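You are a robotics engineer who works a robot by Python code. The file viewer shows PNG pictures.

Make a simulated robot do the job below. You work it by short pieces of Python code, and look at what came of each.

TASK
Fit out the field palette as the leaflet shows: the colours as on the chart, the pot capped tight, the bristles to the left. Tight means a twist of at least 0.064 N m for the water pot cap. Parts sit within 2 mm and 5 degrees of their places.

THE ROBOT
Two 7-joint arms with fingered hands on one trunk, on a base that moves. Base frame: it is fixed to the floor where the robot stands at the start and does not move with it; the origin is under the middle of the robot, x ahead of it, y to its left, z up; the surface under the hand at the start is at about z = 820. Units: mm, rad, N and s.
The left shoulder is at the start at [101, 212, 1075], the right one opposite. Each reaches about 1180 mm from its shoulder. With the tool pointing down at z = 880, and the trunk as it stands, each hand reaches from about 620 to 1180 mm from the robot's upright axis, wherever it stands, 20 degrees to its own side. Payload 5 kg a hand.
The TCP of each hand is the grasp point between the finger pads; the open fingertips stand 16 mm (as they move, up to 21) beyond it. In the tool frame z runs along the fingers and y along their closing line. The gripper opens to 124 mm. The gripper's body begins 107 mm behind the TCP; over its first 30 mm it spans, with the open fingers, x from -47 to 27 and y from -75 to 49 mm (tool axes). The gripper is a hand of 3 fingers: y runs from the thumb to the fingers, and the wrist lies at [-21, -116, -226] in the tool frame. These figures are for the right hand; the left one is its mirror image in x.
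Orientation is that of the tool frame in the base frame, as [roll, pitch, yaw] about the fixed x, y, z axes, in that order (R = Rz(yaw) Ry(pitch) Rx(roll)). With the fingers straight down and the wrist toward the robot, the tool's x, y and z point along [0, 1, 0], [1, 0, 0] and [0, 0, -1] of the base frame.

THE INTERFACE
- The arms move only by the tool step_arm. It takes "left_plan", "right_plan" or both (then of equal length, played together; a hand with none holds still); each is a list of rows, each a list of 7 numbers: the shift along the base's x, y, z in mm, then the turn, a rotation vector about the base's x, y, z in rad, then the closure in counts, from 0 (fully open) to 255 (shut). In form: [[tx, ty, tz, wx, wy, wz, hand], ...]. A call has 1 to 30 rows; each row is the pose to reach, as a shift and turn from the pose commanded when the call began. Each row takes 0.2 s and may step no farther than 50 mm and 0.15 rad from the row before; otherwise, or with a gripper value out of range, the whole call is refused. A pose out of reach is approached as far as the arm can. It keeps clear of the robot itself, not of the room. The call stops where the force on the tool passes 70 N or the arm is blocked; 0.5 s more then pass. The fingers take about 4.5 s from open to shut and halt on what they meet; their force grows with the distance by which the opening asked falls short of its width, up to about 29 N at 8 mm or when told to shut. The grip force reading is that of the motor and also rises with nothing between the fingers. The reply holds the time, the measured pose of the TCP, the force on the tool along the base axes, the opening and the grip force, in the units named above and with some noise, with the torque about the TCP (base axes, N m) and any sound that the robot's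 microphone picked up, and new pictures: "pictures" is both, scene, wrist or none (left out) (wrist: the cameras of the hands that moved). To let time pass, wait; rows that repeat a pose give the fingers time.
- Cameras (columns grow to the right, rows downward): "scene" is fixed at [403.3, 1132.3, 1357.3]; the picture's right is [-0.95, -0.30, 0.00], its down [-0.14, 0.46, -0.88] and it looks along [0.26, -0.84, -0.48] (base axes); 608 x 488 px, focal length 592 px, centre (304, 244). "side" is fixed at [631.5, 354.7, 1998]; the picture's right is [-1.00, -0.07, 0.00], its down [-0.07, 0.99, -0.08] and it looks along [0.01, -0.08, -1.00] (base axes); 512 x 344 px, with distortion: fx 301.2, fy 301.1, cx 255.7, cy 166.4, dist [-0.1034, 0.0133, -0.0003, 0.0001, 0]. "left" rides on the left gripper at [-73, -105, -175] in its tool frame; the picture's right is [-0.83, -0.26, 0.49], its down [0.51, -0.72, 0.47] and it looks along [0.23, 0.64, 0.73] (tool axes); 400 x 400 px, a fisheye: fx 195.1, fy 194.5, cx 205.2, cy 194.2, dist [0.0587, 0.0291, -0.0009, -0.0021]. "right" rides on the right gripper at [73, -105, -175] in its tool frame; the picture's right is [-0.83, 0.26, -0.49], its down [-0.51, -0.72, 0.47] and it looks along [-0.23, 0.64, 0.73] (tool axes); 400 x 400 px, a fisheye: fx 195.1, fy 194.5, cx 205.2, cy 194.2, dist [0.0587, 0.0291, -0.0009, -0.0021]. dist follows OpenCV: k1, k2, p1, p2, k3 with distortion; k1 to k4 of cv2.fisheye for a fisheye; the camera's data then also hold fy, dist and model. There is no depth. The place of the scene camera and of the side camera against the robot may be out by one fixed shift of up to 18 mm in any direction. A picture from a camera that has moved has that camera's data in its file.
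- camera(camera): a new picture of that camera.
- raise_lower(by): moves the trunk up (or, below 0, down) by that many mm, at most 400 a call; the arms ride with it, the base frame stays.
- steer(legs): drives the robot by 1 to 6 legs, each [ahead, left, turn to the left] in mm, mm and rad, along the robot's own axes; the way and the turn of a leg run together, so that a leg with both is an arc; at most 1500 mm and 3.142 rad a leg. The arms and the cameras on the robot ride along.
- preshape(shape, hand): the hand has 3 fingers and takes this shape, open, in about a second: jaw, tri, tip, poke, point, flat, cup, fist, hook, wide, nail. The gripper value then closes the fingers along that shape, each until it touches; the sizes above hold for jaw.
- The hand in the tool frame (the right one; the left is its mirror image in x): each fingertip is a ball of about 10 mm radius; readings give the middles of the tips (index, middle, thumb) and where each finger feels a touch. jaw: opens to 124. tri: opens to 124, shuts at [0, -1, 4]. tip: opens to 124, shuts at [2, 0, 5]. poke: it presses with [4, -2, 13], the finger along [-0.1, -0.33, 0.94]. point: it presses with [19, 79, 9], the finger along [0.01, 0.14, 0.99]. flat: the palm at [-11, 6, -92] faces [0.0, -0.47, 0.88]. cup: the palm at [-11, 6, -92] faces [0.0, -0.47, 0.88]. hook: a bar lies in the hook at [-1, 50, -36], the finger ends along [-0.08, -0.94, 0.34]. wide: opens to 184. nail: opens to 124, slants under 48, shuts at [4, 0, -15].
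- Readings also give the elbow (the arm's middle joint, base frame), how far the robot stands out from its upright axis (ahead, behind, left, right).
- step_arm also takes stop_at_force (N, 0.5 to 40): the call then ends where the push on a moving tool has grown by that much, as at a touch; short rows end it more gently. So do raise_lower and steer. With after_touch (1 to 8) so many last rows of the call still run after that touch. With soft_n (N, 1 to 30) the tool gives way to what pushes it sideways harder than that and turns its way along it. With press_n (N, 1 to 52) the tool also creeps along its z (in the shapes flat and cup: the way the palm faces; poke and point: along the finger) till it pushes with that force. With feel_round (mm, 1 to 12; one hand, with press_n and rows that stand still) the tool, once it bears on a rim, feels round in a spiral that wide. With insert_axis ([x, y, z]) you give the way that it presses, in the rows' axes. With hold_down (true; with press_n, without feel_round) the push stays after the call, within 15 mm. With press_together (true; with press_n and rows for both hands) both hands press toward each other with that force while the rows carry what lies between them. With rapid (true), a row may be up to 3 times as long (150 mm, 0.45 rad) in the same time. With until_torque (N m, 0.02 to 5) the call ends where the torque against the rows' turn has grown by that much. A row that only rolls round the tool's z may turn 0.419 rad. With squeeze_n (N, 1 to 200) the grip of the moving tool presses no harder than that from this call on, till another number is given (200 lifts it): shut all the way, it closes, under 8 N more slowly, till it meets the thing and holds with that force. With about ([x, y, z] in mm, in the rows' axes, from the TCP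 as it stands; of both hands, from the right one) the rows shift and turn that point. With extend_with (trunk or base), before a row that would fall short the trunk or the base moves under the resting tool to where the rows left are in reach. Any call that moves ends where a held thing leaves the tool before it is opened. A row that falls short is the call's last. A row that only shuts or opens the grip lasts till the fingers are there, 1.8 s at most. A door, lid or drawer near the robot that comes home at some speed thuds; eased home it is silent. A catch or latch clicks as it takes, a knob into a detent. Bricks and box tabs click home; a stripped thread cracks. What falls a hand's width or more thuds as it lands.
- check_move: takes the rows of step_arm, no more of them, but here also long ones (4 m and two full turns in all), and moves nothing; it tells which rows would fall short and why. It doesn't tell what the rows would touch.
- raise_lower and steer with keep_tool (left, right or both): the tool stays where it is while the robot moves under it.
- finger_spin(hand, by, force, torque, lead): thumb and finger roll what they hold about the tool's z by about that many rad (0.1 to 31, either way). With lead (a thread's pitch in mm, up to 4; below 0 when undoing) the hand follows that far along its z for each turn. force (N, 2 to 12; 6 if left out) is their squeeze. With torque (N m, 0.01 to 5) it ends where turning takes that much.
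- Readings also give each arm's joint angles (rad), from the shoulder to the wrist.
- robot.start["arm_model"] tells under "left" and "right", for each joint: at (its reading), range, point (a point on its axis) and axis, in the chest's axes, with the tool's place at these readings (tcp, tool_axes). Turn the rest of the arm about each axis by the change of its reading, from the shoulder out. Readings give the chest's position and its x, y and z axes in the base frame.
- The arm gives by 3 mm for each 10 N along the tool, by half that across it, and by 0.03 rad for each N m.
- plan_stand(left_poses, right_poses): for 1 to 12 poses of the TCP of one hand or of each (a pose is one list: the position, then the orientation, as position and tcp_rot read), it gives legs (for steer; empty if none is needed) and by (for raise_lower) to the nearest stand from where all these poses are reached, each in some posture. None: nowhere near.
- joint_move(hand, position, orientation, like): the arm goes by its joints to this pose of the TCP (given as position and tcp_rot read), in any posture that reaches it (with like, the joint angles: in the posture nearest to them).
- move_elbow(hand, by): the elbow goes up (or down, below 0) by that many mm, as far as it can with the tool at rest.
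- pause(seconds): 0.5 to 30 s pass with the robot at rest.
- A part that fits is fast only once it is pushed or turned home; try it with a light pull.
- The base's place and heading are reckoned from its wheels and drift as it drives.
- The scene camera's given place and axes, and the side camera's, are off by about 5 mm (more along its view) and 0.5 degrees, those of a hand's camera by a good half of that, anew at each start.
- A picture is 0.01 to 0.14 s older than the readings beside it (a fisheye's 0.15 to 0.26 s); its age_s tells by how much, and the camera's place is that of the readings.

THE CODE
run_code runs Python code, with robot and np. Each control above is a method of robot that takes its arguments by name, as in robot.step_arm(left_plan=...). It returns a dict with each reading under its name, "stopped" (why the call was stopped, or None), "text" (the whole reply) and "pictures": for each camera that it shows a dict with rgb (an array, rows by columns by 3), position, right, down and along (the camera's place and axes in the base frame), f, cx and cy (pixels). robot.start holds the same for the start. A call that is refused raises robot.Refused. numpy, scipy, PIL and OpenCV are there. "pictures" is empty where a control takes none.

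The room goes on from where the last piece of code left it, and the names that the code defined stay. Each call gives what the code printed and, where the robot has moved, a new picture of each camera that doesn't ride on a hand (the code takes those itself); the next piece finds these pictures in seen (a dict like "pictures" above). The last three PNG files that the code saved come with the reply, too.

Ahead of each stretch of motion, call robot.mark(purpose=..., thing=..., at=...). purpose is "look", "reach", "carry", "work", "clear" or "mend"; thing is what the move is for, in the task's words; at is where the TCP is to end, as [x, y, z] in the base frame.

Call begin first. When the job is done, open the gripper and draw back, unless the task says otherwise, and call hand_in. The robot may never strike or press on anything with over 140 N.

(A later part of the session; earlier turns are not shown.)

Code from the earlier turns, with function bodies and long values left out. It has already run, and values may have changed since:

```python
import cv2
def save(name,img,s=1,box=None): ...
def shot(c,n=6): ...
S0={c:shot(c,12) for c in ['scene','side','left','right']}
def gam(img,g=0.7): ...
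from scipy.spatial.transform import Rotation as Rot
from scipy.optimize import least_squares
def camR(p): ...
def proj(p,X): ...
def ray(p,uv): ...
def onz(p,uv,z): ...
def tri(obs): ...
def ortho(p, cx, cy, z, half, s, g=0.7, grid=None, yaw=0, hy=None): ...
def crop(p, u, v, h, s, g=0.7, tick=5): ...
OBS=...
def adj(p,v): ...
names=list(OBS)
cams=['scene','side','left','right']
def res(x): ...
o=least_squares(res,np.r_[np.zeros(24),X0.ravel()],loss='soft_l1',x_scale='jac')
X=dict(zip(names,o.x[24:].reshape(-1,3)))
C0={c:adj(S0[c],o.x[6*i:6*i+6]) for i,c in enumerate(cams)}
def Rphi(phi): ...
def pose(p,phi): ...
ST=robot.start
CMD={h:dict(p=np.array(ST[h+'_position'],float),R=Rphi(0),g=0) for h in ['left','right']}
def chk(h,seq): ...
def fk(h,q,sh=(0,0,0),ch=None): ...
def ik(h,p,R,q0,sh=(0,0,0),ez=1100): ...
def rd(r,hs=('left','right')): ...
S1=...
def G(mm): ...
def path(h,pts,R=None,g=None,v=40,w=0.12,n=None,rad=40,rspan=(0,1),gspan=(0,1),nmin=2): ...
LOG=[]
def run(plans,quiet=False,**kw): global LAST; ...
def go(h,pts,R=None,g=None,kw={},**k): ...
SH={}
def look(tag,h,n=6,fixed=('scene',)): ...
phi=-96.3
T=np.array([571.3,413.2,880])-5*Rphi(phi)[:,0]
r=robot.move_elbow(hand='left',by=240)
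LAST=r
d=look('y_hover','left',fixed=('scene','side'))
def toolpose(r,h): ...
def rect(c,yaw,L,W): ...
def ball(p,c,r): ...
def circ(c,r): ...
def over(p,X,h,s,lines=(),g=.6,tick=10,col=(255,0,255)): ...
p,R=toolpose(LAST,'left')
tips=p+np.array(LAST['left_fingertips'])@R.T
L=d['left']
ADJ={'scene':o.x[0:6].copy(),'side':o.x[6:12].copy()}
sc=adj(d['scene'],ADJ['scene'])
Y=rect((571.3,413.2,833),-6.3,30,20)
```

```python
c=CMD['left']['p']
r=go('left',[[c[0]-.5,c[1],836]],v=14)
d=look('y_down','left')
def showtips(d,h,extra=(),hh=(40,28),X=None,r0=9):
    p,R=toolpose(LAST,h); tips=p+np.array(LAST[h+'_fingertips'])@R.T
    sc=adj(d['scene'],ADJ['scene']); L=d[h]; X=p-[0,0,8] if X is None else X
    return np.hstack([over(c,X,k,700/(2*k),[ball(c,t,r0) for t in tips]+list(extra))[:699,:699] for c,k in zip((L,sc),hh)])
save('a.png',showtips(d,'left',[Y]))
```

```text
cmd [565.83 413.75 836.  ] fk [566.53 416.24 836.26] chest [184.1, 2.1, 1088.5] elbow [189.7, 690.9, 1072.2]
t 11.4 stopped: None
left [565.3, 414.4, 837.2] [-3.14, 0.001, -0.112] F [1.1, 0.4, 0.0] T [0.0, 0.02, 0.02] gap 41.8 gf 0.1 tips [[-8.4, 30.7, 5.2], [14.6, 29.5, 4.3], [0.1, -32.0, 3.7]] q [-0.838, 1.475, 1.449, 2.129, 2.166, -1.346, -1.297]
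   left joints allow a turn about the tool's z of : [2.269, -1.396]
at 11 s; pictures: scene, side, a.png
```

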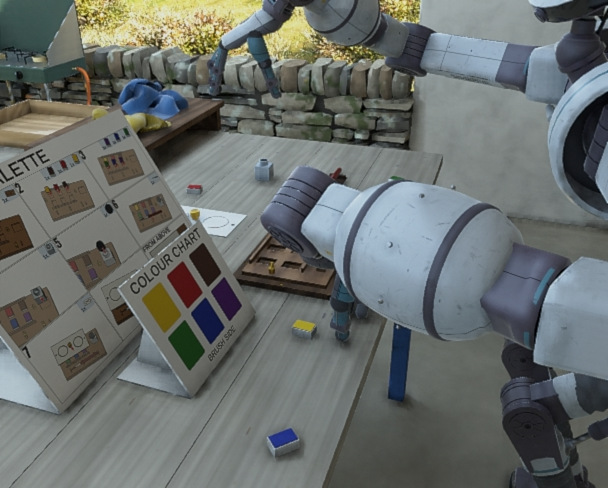

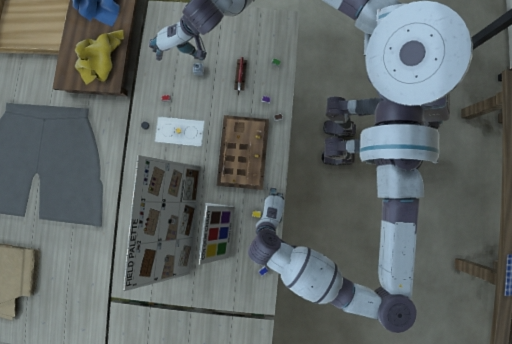

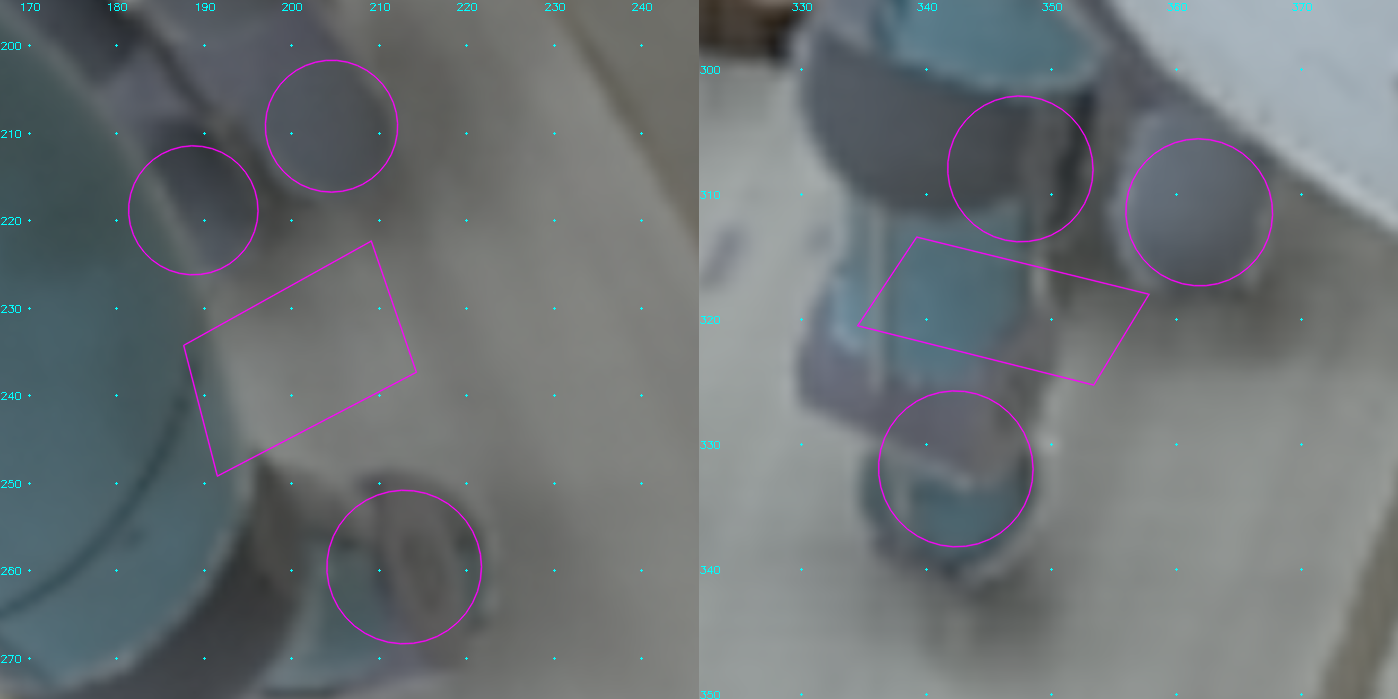

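```python
print(LAST['text'][:1500])
from scipy.special import ndtr
def quadcov(uv,U,V,sg):
    uv=uv[:4]; c=uv.mean(0); D=[]
    for i in range(4):
        a,b=uv[i],uv[(i+1)%4]; n=np.array([b[1]-a[1],a[0]-b[0]]); n/=np.linalg.norm(n)+1e-9
        if n@(c-a)<0: n=-n
        D.append(ndtr(((U-a[0])*n[0]+(V-a[1])*n[1])/sg))
    return np.clip(D[0]+D[2]-1,0,1)*np.clip(D[1]+D[3]-1,0,1)
DIM=dict(L=33.,W=23.,H=12.5,pl=30.,pw=20.,ph=0.5)
def boxfaces(c,R,L,W,H,cam):
    T=rect((0,0,0),0,L,W)[:4]; B=T-[0,0,H]; F=[T@R.T+c]
    for i in range(4):
        q=np.array([T[i],T[(i+1)%4],B[(i+1)%4],B[i]]); n=q.mean(0)*[1,1,0]
        qw=q@R.T+c
        if (R@n)@(cam-qw.mean(0))>0: F.append(qw)
    return F,B@R.T+c
def panres(p,c,R,roi,sg,D=None,ret=False):
    D=D or DIM; U,V,I,w=roi
    F,B=boxfaces(c-R[:,2]*D['ph'],R,D['L'],D['W'],D['H'],p['position'])
    A=[quadcov(proj(p,f),U,V,sg) for f in F]; bg=np.clip(1-sum(A),0,1)
    A.append(quadcov(proj(p,rect((0,0,0),0,D['pl'],D['pw'])@R.T+c),U,V,sg))
    u=(U-U.mean())/10; v=(V-V.mean())/10
    k=np.linalg.norm(proj(p,c+[0,0,0])-proj(p,c+np.cross(c-p['position'],[0,0.01,1])/np.linalg.norm(np.cross(c-p['position'],[0,0.01,1]))))
    sh=quadcov(proj(p,B),U,V,sg+6*k)*bg
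    A+= [bg,bg*u,bg*v,sh,sh*u,sh*v]
    A=np.stack(A,1); Aw=A*w[:,None]
    co=np.linalg.solve(Aw.T@Aw+1e-3*np.eye(A.shape[1]),Aw.T@((I-I.mean(0))*w[:,None]))
    M=A@co+I.mean(0)
    if ret: return M
    return ((M-I)*w[:,None]).ravel()
def mkroi(p,X,m=3,occ=()):
    uv=proj(p,X); H,W=p['rgb'].shape[:2]; mk=np.zeros((H,W),np.uint8)
    cv2.fillConvexPoly(mk,cv2.convexHull(np.round(uv).astype(np.int32)),1)
    mk=cv2.dilate(mk,cv2.getStructuringElement(cv2.MORPH_ELLIPSE,(2*m+1,2*m+1)))
    for poly in occ: cv2.fillPoly(mk,[np.round(np.array(poly)).astype(np.int32)],0)
    V,U=np.nonzero(mk); return U.astype(float),V.astype(float),p['f32'][V,U].astype(float),np.ones(len(U))
def Rz(a): return Rot.from_euler('z',a,degrees=True).as_matrix()
def fitpan(views,c,yaw,freez=False,occ={},dims=False,it=2):
    x=np.r_[c,yaw,[0.8]*len(views),[DIM[k] for k in ['L','W','H','pl','pw']]].astype(float); x0=x.copy(); nv=len(views)
    free=[0,1,3]+([2] if freez else [])+list(range(4,4+nv))+(list(range(4+nv,9+nv)) if dims else [])
    for _ in range(it):
        box=np.vstack([rect(x[:3],x[3],33,23),rect(x[:3]-[0,0,13],x[3],33,23)])
        rois=[mkroi(p,box,3,occ.get(i,())) for i,p in enumerate(views)]
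        def f(y):
            z=x.copy(); z[free]=y; D=dict(DIM); D.update(zip(['L','W','H','pl','pw'],z[4+nv:]))
            return np.concatenate([panres(p,z[:3],Rz(z[3]),rois[i],abs(z[4+i]),D) for i,p in enumerate(views)])
        o_=least_squares(f,x[free],loss='soft_l1',f_scale=6,max_nfev=40); x[free]=o_.x
    return x,np.sqrt(np.mean(o_.fun**2))
print('blue dims',fitpan([C0['scene'],C0['side']],X['blue'],45,True,dims=True))
print('purple dims',fitpan([C0[c] for c in cams],X['purple'],-10,True,dims=True))
print('yellow dims',fitpan([C0[c] for c in cams[:3]],X['yellow'],-6,True,dims=True))
sc=adj(shot('scene',8),ADJ['scene']); sd=adj(shot('side',8),ADJ['side'])
c0=onz(sc,(304,324.5),833)
for y0 in (-30,0): print('yellow now',fitpan([sc],c0,y0))
xy,_=fitpan([sc],c0,-20)
df=np.abs(sc['f32']-S0['scene']['f32']).max(2)
save('a.png',over(sc,xy[:3],25,16,[rect(xy[:3],xy[3],30,20)],tick=5))
save('b.png',np.clip(df*4,0,255).astype(np.uint8),1.5)
```

```text
clock: 11.4
left_position: [565.3, 414.4, 837.2]
left_tcp_rot: [-3.14, 0.001, -0.112]
left_wrist_force: [1.1, 0.4, 0.0]
left_torque: [0.0, 0.02, 0.02]
left_finger_gap: 41.8
left_gripper_force: 0.1
left_shape: jaw
left_fingertips: [[-8.4, 30.7, 5.2], [14.6, 29.5, 4.3], [0.1, -32.0, 3.7]]
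left_joint angles: [-0.838, 1.475, 1.449, 2.129, 2.166, -1.346, -1.297]
left_elbow: [189.7, 690.9, 1072.2]
right_position: [926.1, -74.8, 1038.7]
right_tcp_rot: [3.141, 0.0, 1.572]
right_wrist_force: [-0.8, 0.3, -0.3]
right_torque: [0.01, -0.01, 0.02]
right_finger_gap: 123.9
right_gripper_force: 0.1
right_shape: jaw
right_fingertips: [[9.3, 70.8, 3.9], [-15.5, 71.7, 4.9], [0.1, -71.9, 0.7]]
right_joint angles: [2.166, 0.583, -1.105, 1.742, -2.119, 1.693, -2.154]
right_elbow: [617.5, -447.9, 1074.4]
left joints allow a turn about the tool's z of: [2.269, -1.396]
trunk travel left (down, up): [-264.0, 300.0]
robot x, y, heading: [94.2, -1.8, 0.002]
stands out: [922.0, 299.0, 769.0, 540.0]
chest position: [184.1, 2.1, 1088.5]
chest axes: [[0.8024, 0.0014, -0.5967], [-0.0018, 1.0, 0.0], [0.5967, 0.0011, 0.8024]]
blue dims (array([585.84, 661.81, 832.93,  44.76,   0.64,   0.65,  32.11,  21.83,  13.11,  30.81,  20.54]), np.float64(6.932595726423853))
purple dims (array([622.23,  -4.28, 833.49,  -9.32,   0.5 ,   0.51,   0.82,   0.68,  31.21,  21.05,  11.88,  30.49,  20.06]), np.float64(5.140635451045703))
yellow dims (array([571.19, 413.79, 832.73,  -6.1 ,   1.51,   0.71,   1.22,  30.49,  23.29,  26.76,  29.92,  21.4 ]), np.float64(6.423714579856488))
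yellow now (array([628.32, 446.12, 833.  ,  -5.9 ,   1.22,  33.  ,  23.  ,  12.5 ,  30.  ,  20.  ]), np.float64(7.539943401768262))
yellow now (array([628.32, 446.12, 833.  ,  -5.9 ,   1.22,  33.  ,  23.  ,  12.5 ,  30.  ,  20.  ]), np.float64(7.5399447841326594))
at 11 s; pictures: a.png, b.png
```

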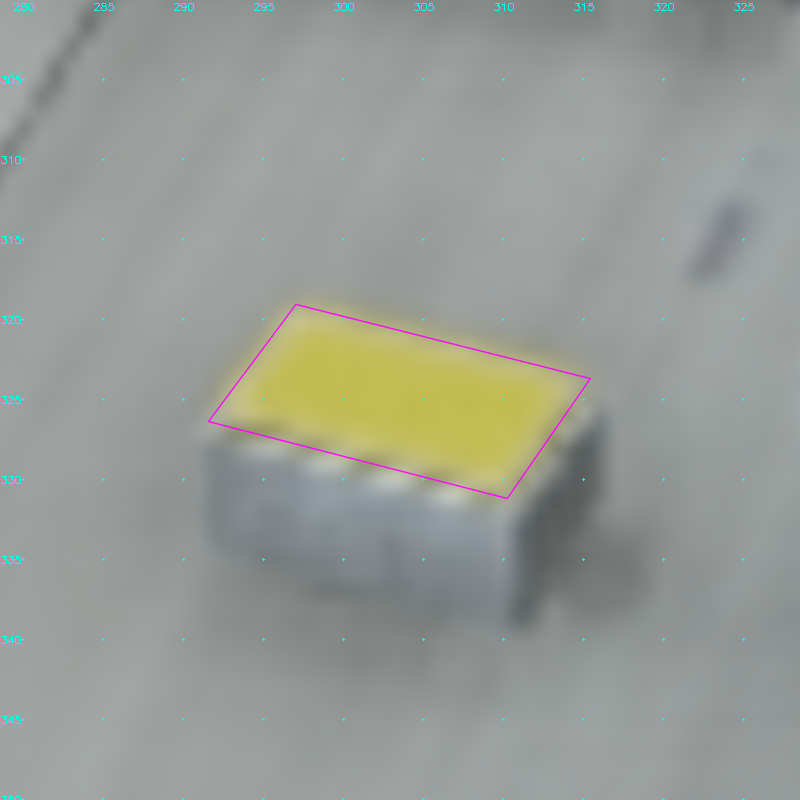

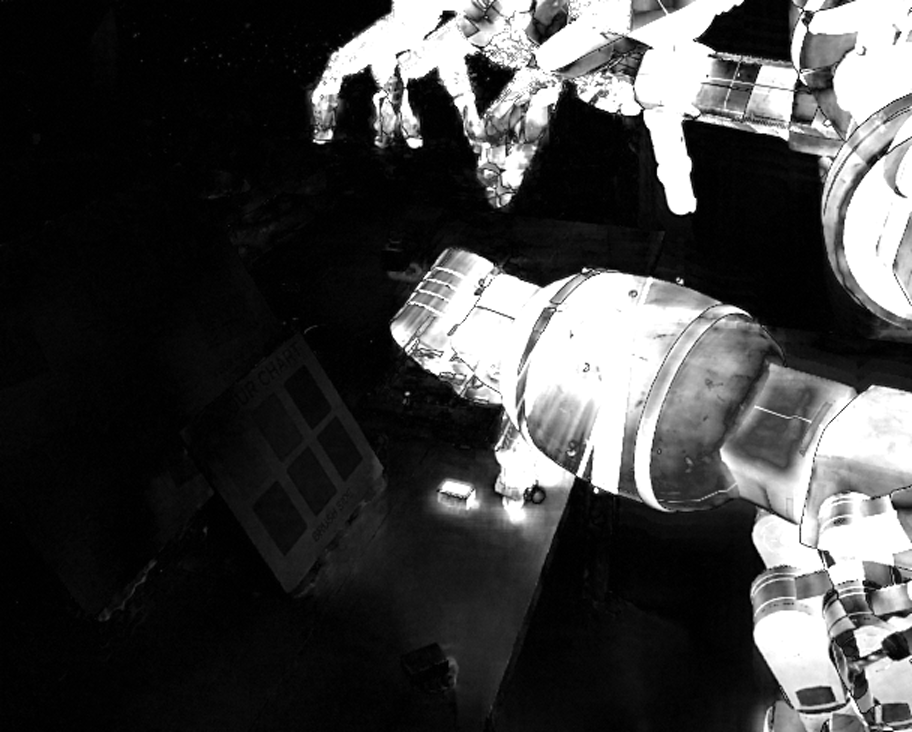

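```python
DIM.update(L=32.,W=22.,H=12.5,pl=30.4,pw=20.3)
phi=-96.0; T=np.array([628.3,446.0,836])-5*Rphi(phi)[:,0]
robot.mark(purpose='reach',thing='yellow pan',at=T.tolist())
c=CMD['left']['p']
r=go('left',[c+[0,0,35],T+[0,0,35],T],phi,v=18,rad=18)
d=look('y_down2','left')
Y=rect((628.3,446.1,833),-6,30,20)
save('a.png',showtips(d,'left',[Y]))
```

```text
cmd [623.33 446.52 836.  ] fk [624.92 447.47 836.54] chest [184.0, 1.9, 1088.5] elbow [234.8, 690.8, 1075.4]
t 13.6 stopped: None
left [624.4, 446.4, 836.4] [3.14, 0.004, -0.102] F [0.9, 0.5, 2.3] T [0.02, -0.02, -0.04] gap 42.2 gf 0.0 tips [[-8.4, 30.7, 5.2], [14.6, 29.5, 4.3], [0.2, -31.4, 2.9]] q [-0.796, 1.573, 1.403, 1.953, 2.19, -1.382, -1.363]
   left_touch : [[-14.0, 31.9, 15.4], None, [-4.9, -35.3, 16.2]]
   left joints allow a turn about the tool's z of : [2.094, -3.665]
at 14 s; pictures: scene, side, a.png
```

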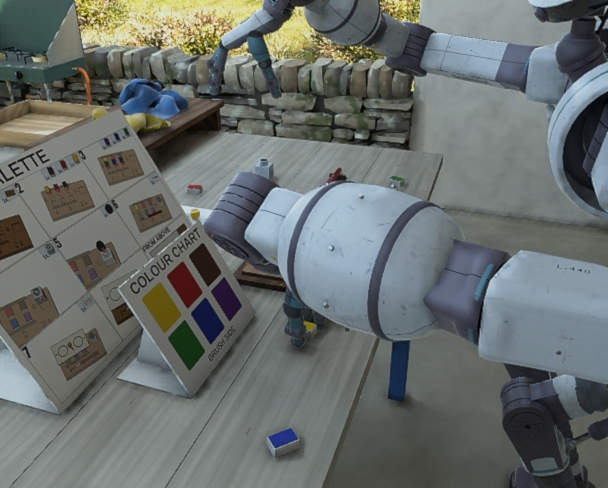

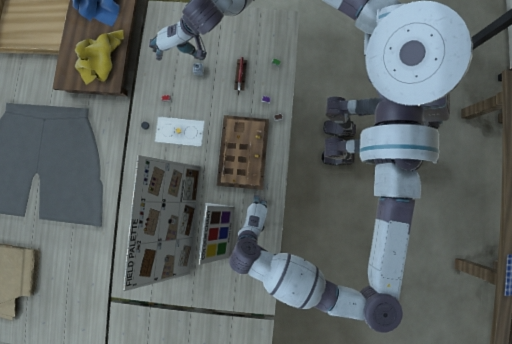

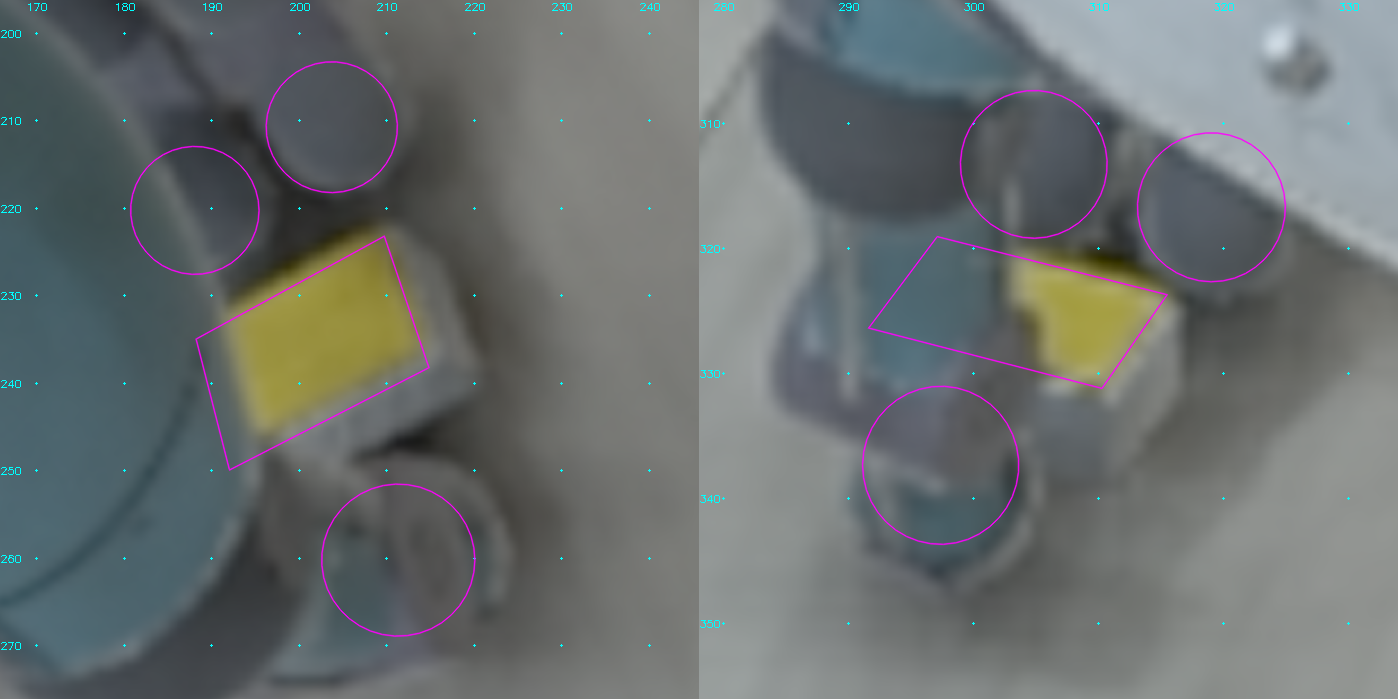

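```python
r=run({'left':[[0,0,3,0,0,0,G(38)],[0,0,3,0,0,0,G(34)],[0,0,3,0,0,0,255],[0,0,3,0,0,0,255]]},squeeze_n=8)
d=look('y_grip','left')
save('a.png',showtips(d,'left',[Y]))
```

```text
cmd [623.33 446.52 839.  ] fk [624.72 443.23 838.7 ] chest [184.3, -0.4, 1088.0] elbow [234.8, 690.8, 1075.4]
t 15.9 stopped: None
left [624.1, 445.6, 838.2] [3.14, 0.004, -0.102] F [0.0, -0.7, -0.8] T [-0.03, 0.02, -0.01] gap 18.4 gf 7.4 tips [[-9.1, 17.4, 5.2], [15.2, 17.6, 4.1], [-0.9, -20.1, 3.7]] q [-0.792, 1.573, 1.405, 1.957, 2.192, -1.384, -1.358]
   left_mean force : [0.18, -0.18, 0.37]
   left_touch : [[-7.8, 9.3, 4.6], [16.2, 10.7, 4.5], [0.2, -11.4, 3.7]]
   right_mean force : [-0.22, -0.15, -0.01]
   left joints allow a turn about the tool's z of : [2.094, -3.665]
at 16 s; pictures: scene, side, a.png
```

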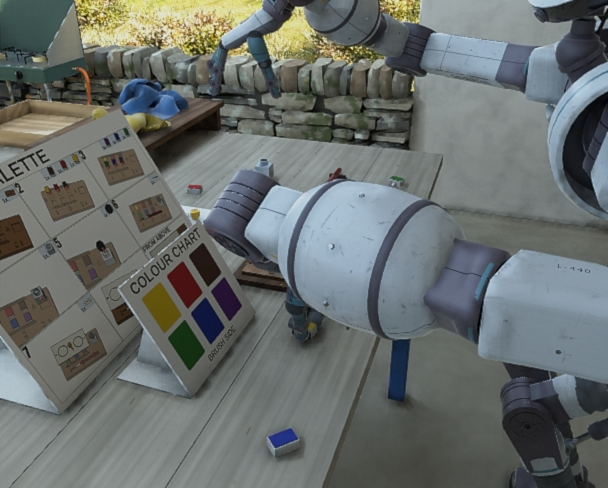

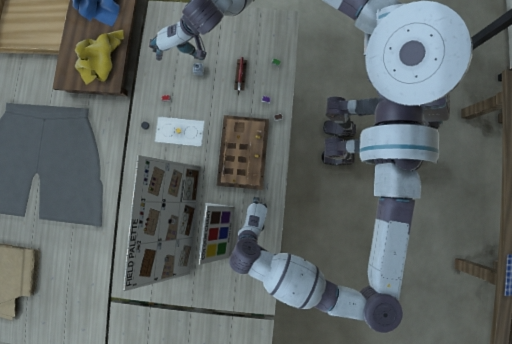

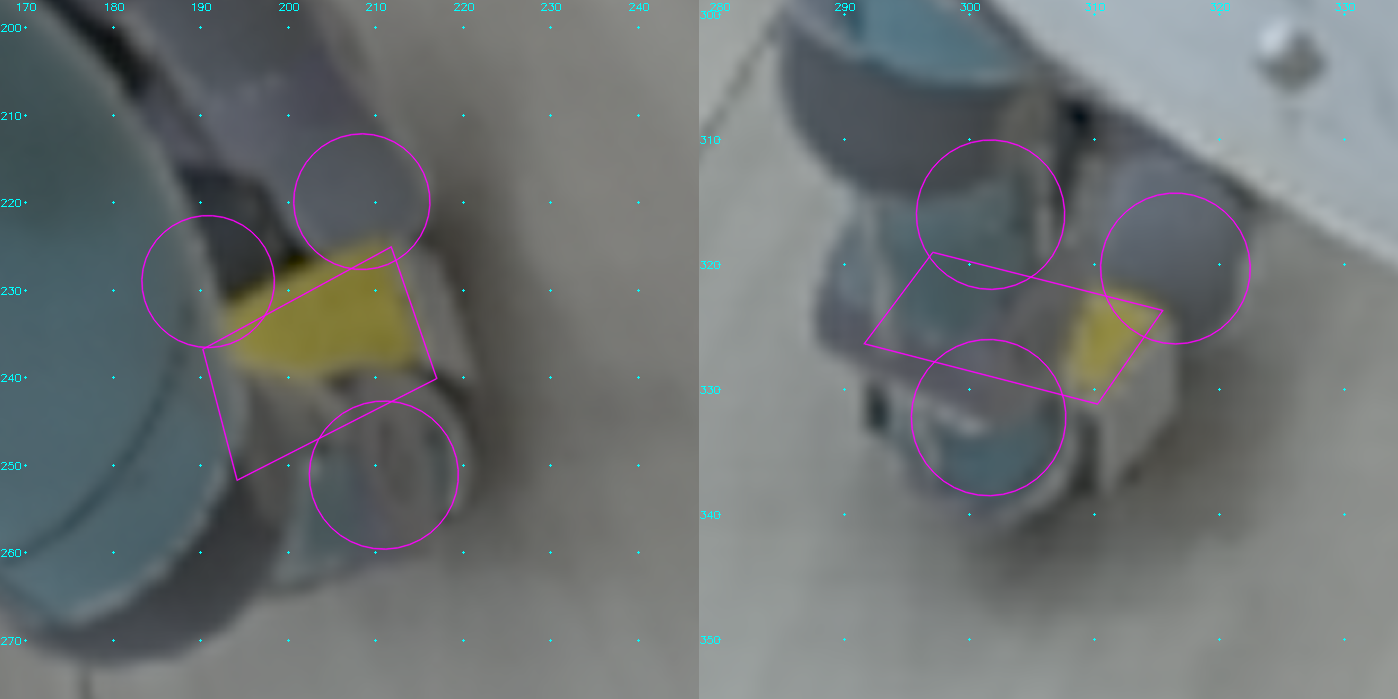

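```python
PAL=dict(x=718.5,y=238.5,z=837.7,yaw=-1.0,pl=33.5,pw=23.5,pu=23.7,pv=50.5,dep=5.,
 u0=-95.,u1=54.,v0=-151.,v1=98.,dz=8.,fu0=-109.,fu1=69.,fv0=-167.,fv1=111.,fz=18.,
 ru=47.,rw=4.,rh=8.,rv=70.,qu=3.,qv=-121.5,qs=37.,qd=5.)
def palT(P): return np.array([P['x'],P['y'],P['z']]),Rz(P['yaw'])
def L2W(X,P=None):
    t,R=palT(P or PAL); return np.asarray(X,float)@R.T+t
def paledges(P):
    # each: top edge a,b ; face normal n ; face height ; number of pieces ; extra line offset
    E=[]
    def box(u0,u1,v0,v1,z,h,sgn,nu,nv,trim):
        if nv:
            E.append(((u0,v0+trim,z),(u0,v1-trim,z),(-sgn,0,0),h,nv)); E.append(((u1,v0+trim,z),(u1,v1-trim,z),(sgn,0,0),h,nv))
        if nu:
            E.append(((u0+trim,v0,z),(u1-trim,v0,z),(0,-sgn,0),h,nu)); E.append(((u0+trim,v1,z),(u1-trim,v1,z),(0,sgn,0),h,nu))
    for i in (1,-1):
        for j in (1,0,-1):
            u,v=i*P['pu'],j*P['pv']; box(u-P['pl']/2,u+P['pl']/2,v-P['pw']/2,v+P['pw']/2,0,P['dep'],-1,1,1,4)
    s=P['qs']/2; box(P['qu']-s,P['qu']+s,P['qv']-s,P['qv']+s,0,P['qd'],-1,1,1,5)
    box(P['u0'],P['u1'],P['v0'],P['v1'],0,P['dz'],1,4,7,6)
    box(P['fu0'],P['fu1'],P['fv0'],P['fv1'],-P['dz'],P['fz']-P['dz'],1,4,7,8)
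    box(P['ru'],P['ru']+P['rw'],-P['rv'],P['rv'],P['rh'],P['rh'],1,0,4,5)
    box(-P['ru']-P['rw'],-P['ru'],-P['rv'],P['rv'],P['rh'],P['rh'],1,0,4,5)
    A=[];B=[];N=[];H=[]
    for a,b,n,h,k in E:
        a=np.array(a,float);b=np.array(b,float)
        for i in range(k): A.append(a+(b-a)*i/k);B.append(a+(b-a)*(i+1)/k);N.append(n);H.append(h)
    return np.array(A),np.array(B),np.array(N,float),np.array(H)
PLACED=[]
def occluders(P,placed=()):
    O=[((P['u0'],P['v0'],-P['dz']),(P['u1'],P['v1'],-.3)),((P['ru'],-P['rv'],0),(P['ru']+P['rw'],P['rv'],P['rh']-.3)),((-P['ru']-P['rw'],-P['rv'],0),(-P['ru'],P['rv'],P['rh']-.3)),
       ((-5,80,0),(5,90,22)),((-5,-90,0),(5,-80,22))]
    return O+list(placed)
def hidden(x,cam,O):
    d=cam-x; d=d/np.linalg.norm(d)+1e-9
    for lo,hi in O:
        t0=(np.array(lo)-x)/d; t1=(np.array(hi)-x)/d
        a=np.minimum(t0,t1).max(); b=np.maximum(t0,t1).min()
        if b>max(a,0.5): return True
    return False
def strip(p,lines,sg=0.65,m=2.0,rng=1.5,mask=None,ramp=True):
    uv=proj(p,np.array(lines)); a,b=uv[0]; ln=np.linalg.norm(b-a)
    if ln<3: return None
    mid3=np.array(lines).mean(1); um=proj(p,mid3)
    t=(b-a)/ln; n=np.array([-t[1],t[0]]); H,W=p['rgb'].shape[:2]
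    lo=np.floor(uv.reshape(-1,2).min(0)-5).astype(int); hi=np.ceil(uv.reshape(-1,2).max(0)+5).astype(int)
    if lo.min()<0 or hi[0]>=W or hi[1]>=H: return None
    V,U=np.mgrid[lo[1]:hi[1]+1,lo[0]:hi[0]+1]; Q=np.stack([U.ravel(),V.ravel()],1).astype(float)
    D=[]
    for (a_,b_),m_ in zip(uv,um):
        l_=np.linalg.norm(b_-a_); t_=(b_-a_)/l_; n_=np.array([-t_[1],t_[0]]); s_=(Q-a_)@t_/l_
        D.append((Q-a_)@n_-4*s_*(1-s_)*((m_-a_)@n_))
    D=np.array(D); s=(Q-a)@t; d0=0
    for stage in range(2):
        mm=m+(rng*.5 if stage==0 else 0)
        k=(s>=0)&(s<=ln)&((D-d0).max(0)>-mm)&((D-d0).min(0)<mm)
        if k.sum()<12: return None
        q=Q[k].astype(int)
        if mask is not None and mask[q[:,1],q[:,0]].any(): return None
        I=p['f32'][q[:,1],q[:,0]].astype(float); Dk=D[:,k]; sk=s[k]/ln-.5
        ds=d0+(np.arange(-rng,rng+.01,.25) if stage==0 else np.arange(-.6,.61,.05)); cost=[]
        for dd in ds:
            st=ndtr((Dk-dd)/sg); A=np.vstack([np.ones(len(sk)),sk,st,st*sk]).T
            co=np.linalg.solve(A.T@A+1e-2*np.eye(A.shape[1]),A.T@(I-I.mean(0))); cost.append(((A@co-I+I.mean(0))**2).sum()+1e-2*(co**2).sum())
        cost=np.array(cost); i=cost.argmin(); d0=ds[i]
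        if i in (0,len(ds)-1): return None
    cur=(cost[0]+cost[-1]-2*cost[12])/.72
    if cur<=0: return None
    sig=np.sqrt(cost[i]/len(sk)/cur)
    return um[0]+n*d0,n,np.hypot(2*sig,0.1),d0
def measpal(p,P=None,mask=None,placed=(),rng=1.5):
    P=P or PAL; A,B,N,H=paledges(P); t,R=palT(P); cam=(p['position']-t)@R; O=occluders(P,placed); out=[]
    for i in range(len(A)):
        if any(hidden(x,cam,O) for x in (A[i],B[i],(A[i]+B[i])/2,(A[i]+B[i])/2-N[i]*2.5+[0,0,.01])): continue
        lines=[[A[i],B[i]]]; rail=i>=len(A)-16; face=N[i]@(cam-A[i])>0
        if rail and not face: continue
        if face:
            l2=[A[i]-[0,0,H[i]],B[i]-[0,0,H[i]]]; lines.append(l2)
        if rail: lines.append([A[i]-N[i]*P['rw'],B[i]-N[i]*P['rw']])
        s=strip(p,L2W(lines,P),sg={'scene':.55,'side':.6,'left':.75,'right':.65}[p['name']],mask=mask,rng=rng)
        if s is not None and s[2]<.45: out.append((i,)+s)
    return out
def handmask(p):
    I=cv2.GaussianBlur(p['f32'],(0,0),.7); return None
# further pictures after the drive, corrected like the first ones
def carry_adj(p,p0,v):
    R0=camR(p0); R=camR(p); return adj(p,np.r_[R.T@(R0@v[:3]),R.T@(R0@v[3:])])
VIEWS={'sc':dict(p=S0['scene'],v=o.x[0:6].copy(),s=(10,.008)),'sd':dict(p=S0['side'],v=o.x[6:12].copy(),s=(10,.008)),
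 'l0':dict(p=S0['left'],v=o.x[12:18].copy(),s=(2.5,.005)),'r0':dict(p=S0['right'],v=o.x[18:24].copy(),s=(2.5,.005)),
 'l1':dict(p=S1['left'],v=o.x[12:18].copy(),s=(2.5,.005))}
CAMKEY={'scene':'sc','side':'sd','left':'l0','right':'r0'}
PK=['x','y','z','yaw','pl','pw','pu','pv','u0','u1','v0','v1','dz','fu0','fu1','fv0','fv1','ru','rh','qu','qv','qs']
def edgeres(c,M,Aw,Bw):
    if not M: return np.zeros(0)
    i=[m[0] for m in M]; uv=proj(c,(Aw[i]+Bw[i])/2)
    return ((uv-np.array([m[1] for m in M]))*np.array([m[2] for m in M])).sum(1)/np.array([m[3] for m in M])
def bundle(rng=1.5):
    ks=list(VIEWS)
    for k in ks:
        V=VIEWS[k]; V['M']=measpal(adj(V['p'],V['v']),mask=V.get('mask'),placed=V.get('placed',()),rng=rng)
    x0=np.r_[np.concatenate([VIEWS[k]['v'] for k in ks]),[PAL[k] for k in PK],np.array([X[n] for n in names]).ravel()]; n1=6*len(ks); n2=n1+len(PK)
    idx={c:[i for i,n in enumerate(names) if c in OBS[n]] for c in cams}; ob={c:np.array([OBS[names[i]][c] for i in idx[c]]) for c in cams}
    def f(x,det=False):
        P=dict(PAL); P.update(zip(PK,x[n1:n2])); A,B,_,_=paledges(P); Aw,Bw=L2W(A,P),L2W(B,P); r=[]; C={}
        for i,k in enumerate(ks):
            V=VIEWS[k]; v=x[6*i:6*i+6]; C[k]=adj(V['p'],v); e=edgeres(C[k],V['M'],Aw,Bw); r+=[e,v[:3]/V['s'][0],v[3:]/V['s'][1]]
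            if det: print(k,len(e),'med',np.median(np.abs(e)).round(2),v[:3],np.degrees(v[3:]))
        Xp=x[n2:].reshape(-1,3)
        for c in cams: r.append(((proj(C[CAMKEY[c]],Xp[idx[c]])-ob[c])/.4).ravel())
        r.append((x[n1:n2]-x0[n1:n2])/5)
        zs=Xp[[names.index(n) for n in ['red','purple','brown','yellow','green','blue']],2]; r.append((zs-833.2)/.4)
        return np.concatenate(r)
    s=least_squares(f,x0,loss='soft_l1',x_scale='jac',max_nfev=25); f(s.x,True)
    for i,k in enumerate(ks): VIEWS[k]['v']=s.x[6*i:6*i+6]
    PAL.update(zip(PK,s.x[n1:n2])); X.update(zip(names,s.x[n2:].reshape(-1,3)))
    print({k:round(float(v),2) for k,v in PAL.items()})
import time; t0=time.time()
bundle(2.0); bundle(); print(time.time()-t0)
def pallines(P=None):
    A,B,_,_=paledges(P or PAL); return [L2W([a,(a+b)/2,b],P) for a,b in zip(A,B)]
cv=lambda k: adj(VIEWS[k]['p'],VIEWS[k]['v'])
save('a.png',over(cv('sc'),(300,255),70,10,pallines(),tick=0)[150:1200])
save('b.png',np.hstack([over(cv('l1'),(330,205),70,6,pallines(),tick=0),over(cv('r0'),(40,270),70,6,pallines(),tick=0)]))
```

```text
sc 56 med 0.38 [ 5.95 -5.3   3.32] [ 0.1  -0.29 -0.11]
sd 72 med 0.61 [ 0.97 -7.08 -3.41] [ 0.32 -0.14  0.14]
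l0 61 med 0.39 [-0.75  1.75 -0.46] [-0.09  0.29  0.14]
r0 19 med 0.29 [-0.04 -2.09  0.19] [-0.13 -0.04 -0.03]
l1 66 med 0.43 [-0.02  0.46 -1.1 ] [0.05 0.31 0.03]
{'x': 720.16, 'y': 240.08, 'z': 837.49, 'yaw': -0.97, 'pl': 32.6, 'pw': 21.75, 'pu': 23.05, 'pv': 49.64, 'dep': 5.0, 'u0': -97.73, 'u1': 52.04, 'v0': -154.75, 'v1': 94.56, 'dz': 7.54, 'fu0': -112.4, 'fu1': 67.36, 'fv0': -169.32, 'fv1': 109.33, 'fz': 18.0, 'ru': 45.75, 'rw': 4.0, 'rh': 8.15, 'rv': 70.0, 'qu': 0.83, 'qv': -124.45, 'qs': 37.33, 'qd': 5.0}
sc 62 med 0.52 [ 6.02 -5.02  2.87] [ 0.09 -0.34 -0.11]
sd 74 med 0.68 [ 1.3  -5.83 -3.62] [ 0.28 -0.14  0.14]
l0 63 med 0.5 [-0.99  1.96 -0.3 ] [-0.06  0.23  0.15]
r0 21 med 0.32 [ 0.01 -2.02  0.03] [-0.07 -0.09 -0.01]
l1 71 med 0.41 [ 0.42  0.52 -0.56] [0.11 0.32 0.03]
{'x': 720.57, 'y': 240.56, 'z': 837.4, 'yaw': -0.97, 'pl': 32.74, 'pw': 21.64, 'pu': 23.17, 'pv': 49.71, 'dep': 5.0, 'u0': -97.85, 'u1': 51.98, 'v0': -154.88, 'v1': 94.57, 'dz': 7.21, 'fu0': -112.48, 'fu1': 67.19, 'fv0': -169.36, 'fv1': 109.29, 'fz': 18.0, 'ru': 45.71, 'rw': 4.0, 'rh': 8.2, 'rv': 70.0, 'qu': 0.78, 'qv': -124.55, 'qs': 37.48, 'qd': 5.0}
4.409703493118286
at 16 s; pictures: a.png, b.png
```

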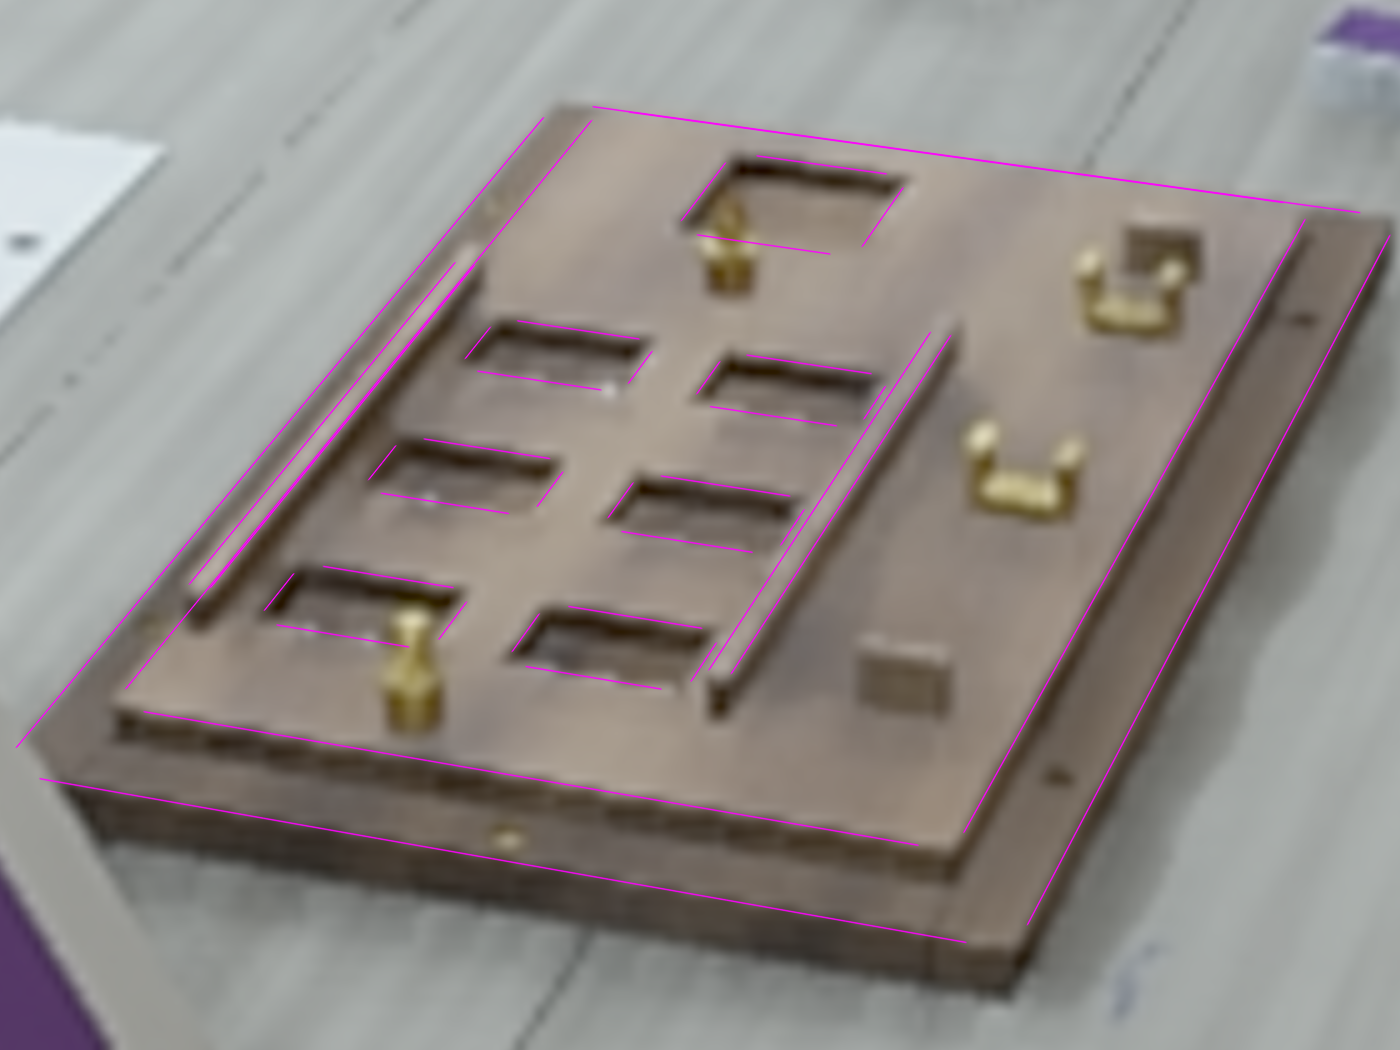

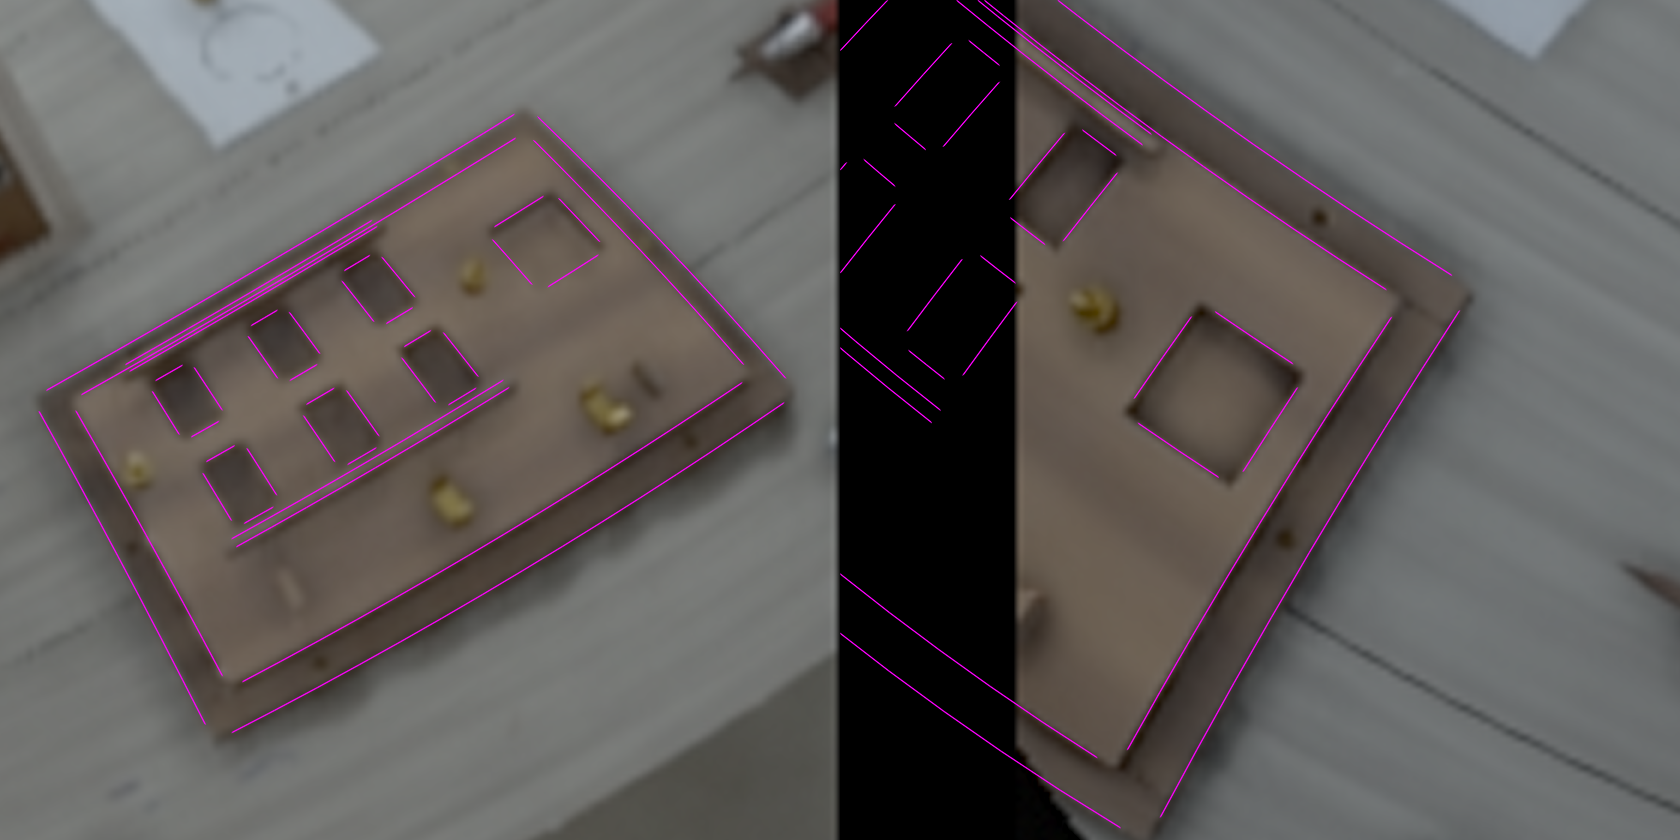

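```python
ADJ={'scene':VIEWS['sc']['v'].copy(),'side':VIEWS['sd']['v'].copy()}
fx=lambda p: adj(p,ADJ[p['name']])
POCK={'yellow':(1,1),'red':(1,0),'brown':(1,-1),'green':(-1,1),'blue':(-1,0),'purple':(-1,-1)}
def pocket(n): i,j=POCK[n]; return L2W([i*PAL['pu'],j*PAL['pv'],0])
yp,_=fitpan([fx(SH['y_down']['scene'])],[628.5,447,833.2],-6); print(yp[:4],pocket('yellow'))
off=(yp[:3]-CMD['left']['p'])@CMD['left']['R']; print('in hand',off)
phi=-96+(PAL['yaw']-yp[3]); T=pocket('yellow')-Rphi(phi)@off; T[2]=861
robot.mark(purpose='carry',thing='yellow pan',at=[float(T[0]),float(T[1]),854])
c=CMD['left']['p']
r=go('left',[[c[0],c[1],900],[T[0],T[1],900],T],phi,v=28,rad=30,rspan=(.15,.85))
d=look('y_over','left',fixed=('scene','side'))
save('a.png',gam(d['left']['rgb'],.55),3)
save('b.png',showtips(d,'left',pallines(),hh=(50,32)))
```

```text
[627.2  445.91 833.2   -5.88] [744.58 289.87 837.4 ]
in hand [3.91 0.21 5.8 ]
cmd [740.67 290.15 861.  ] fk [741.43 289.94 861.92] chest [184.2, 1.7, 1087.7] elbow [396.7, 650.4, 1103.4]
t 18.9 stopped: None
left [741.0, 288.2, 861.4] [-3.141, 0.0, -0.016] F [-1.1, 0.3, 0.4] T [0.0, -0.03, 0.01] gap 17.9 gf 8.0 tips [[-9.1, 17.4, 5.2], [15.2, 17.6, 4.1], [-0.9, -20.1, 3.7]] q [-0.759, 1.923, 1.388, 1.894, 2.168, -1.162, -1.045]
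   left_touch : [[-8.7, 9.1, 4.3], [16.1, 9.9, 4.3], [0.3, -11.1, 3.1]]
   left joints allow a turn about the tool's z of : [2.443, -3.491]
at 19 s; pictures: scene, side, a.png, b.png
```

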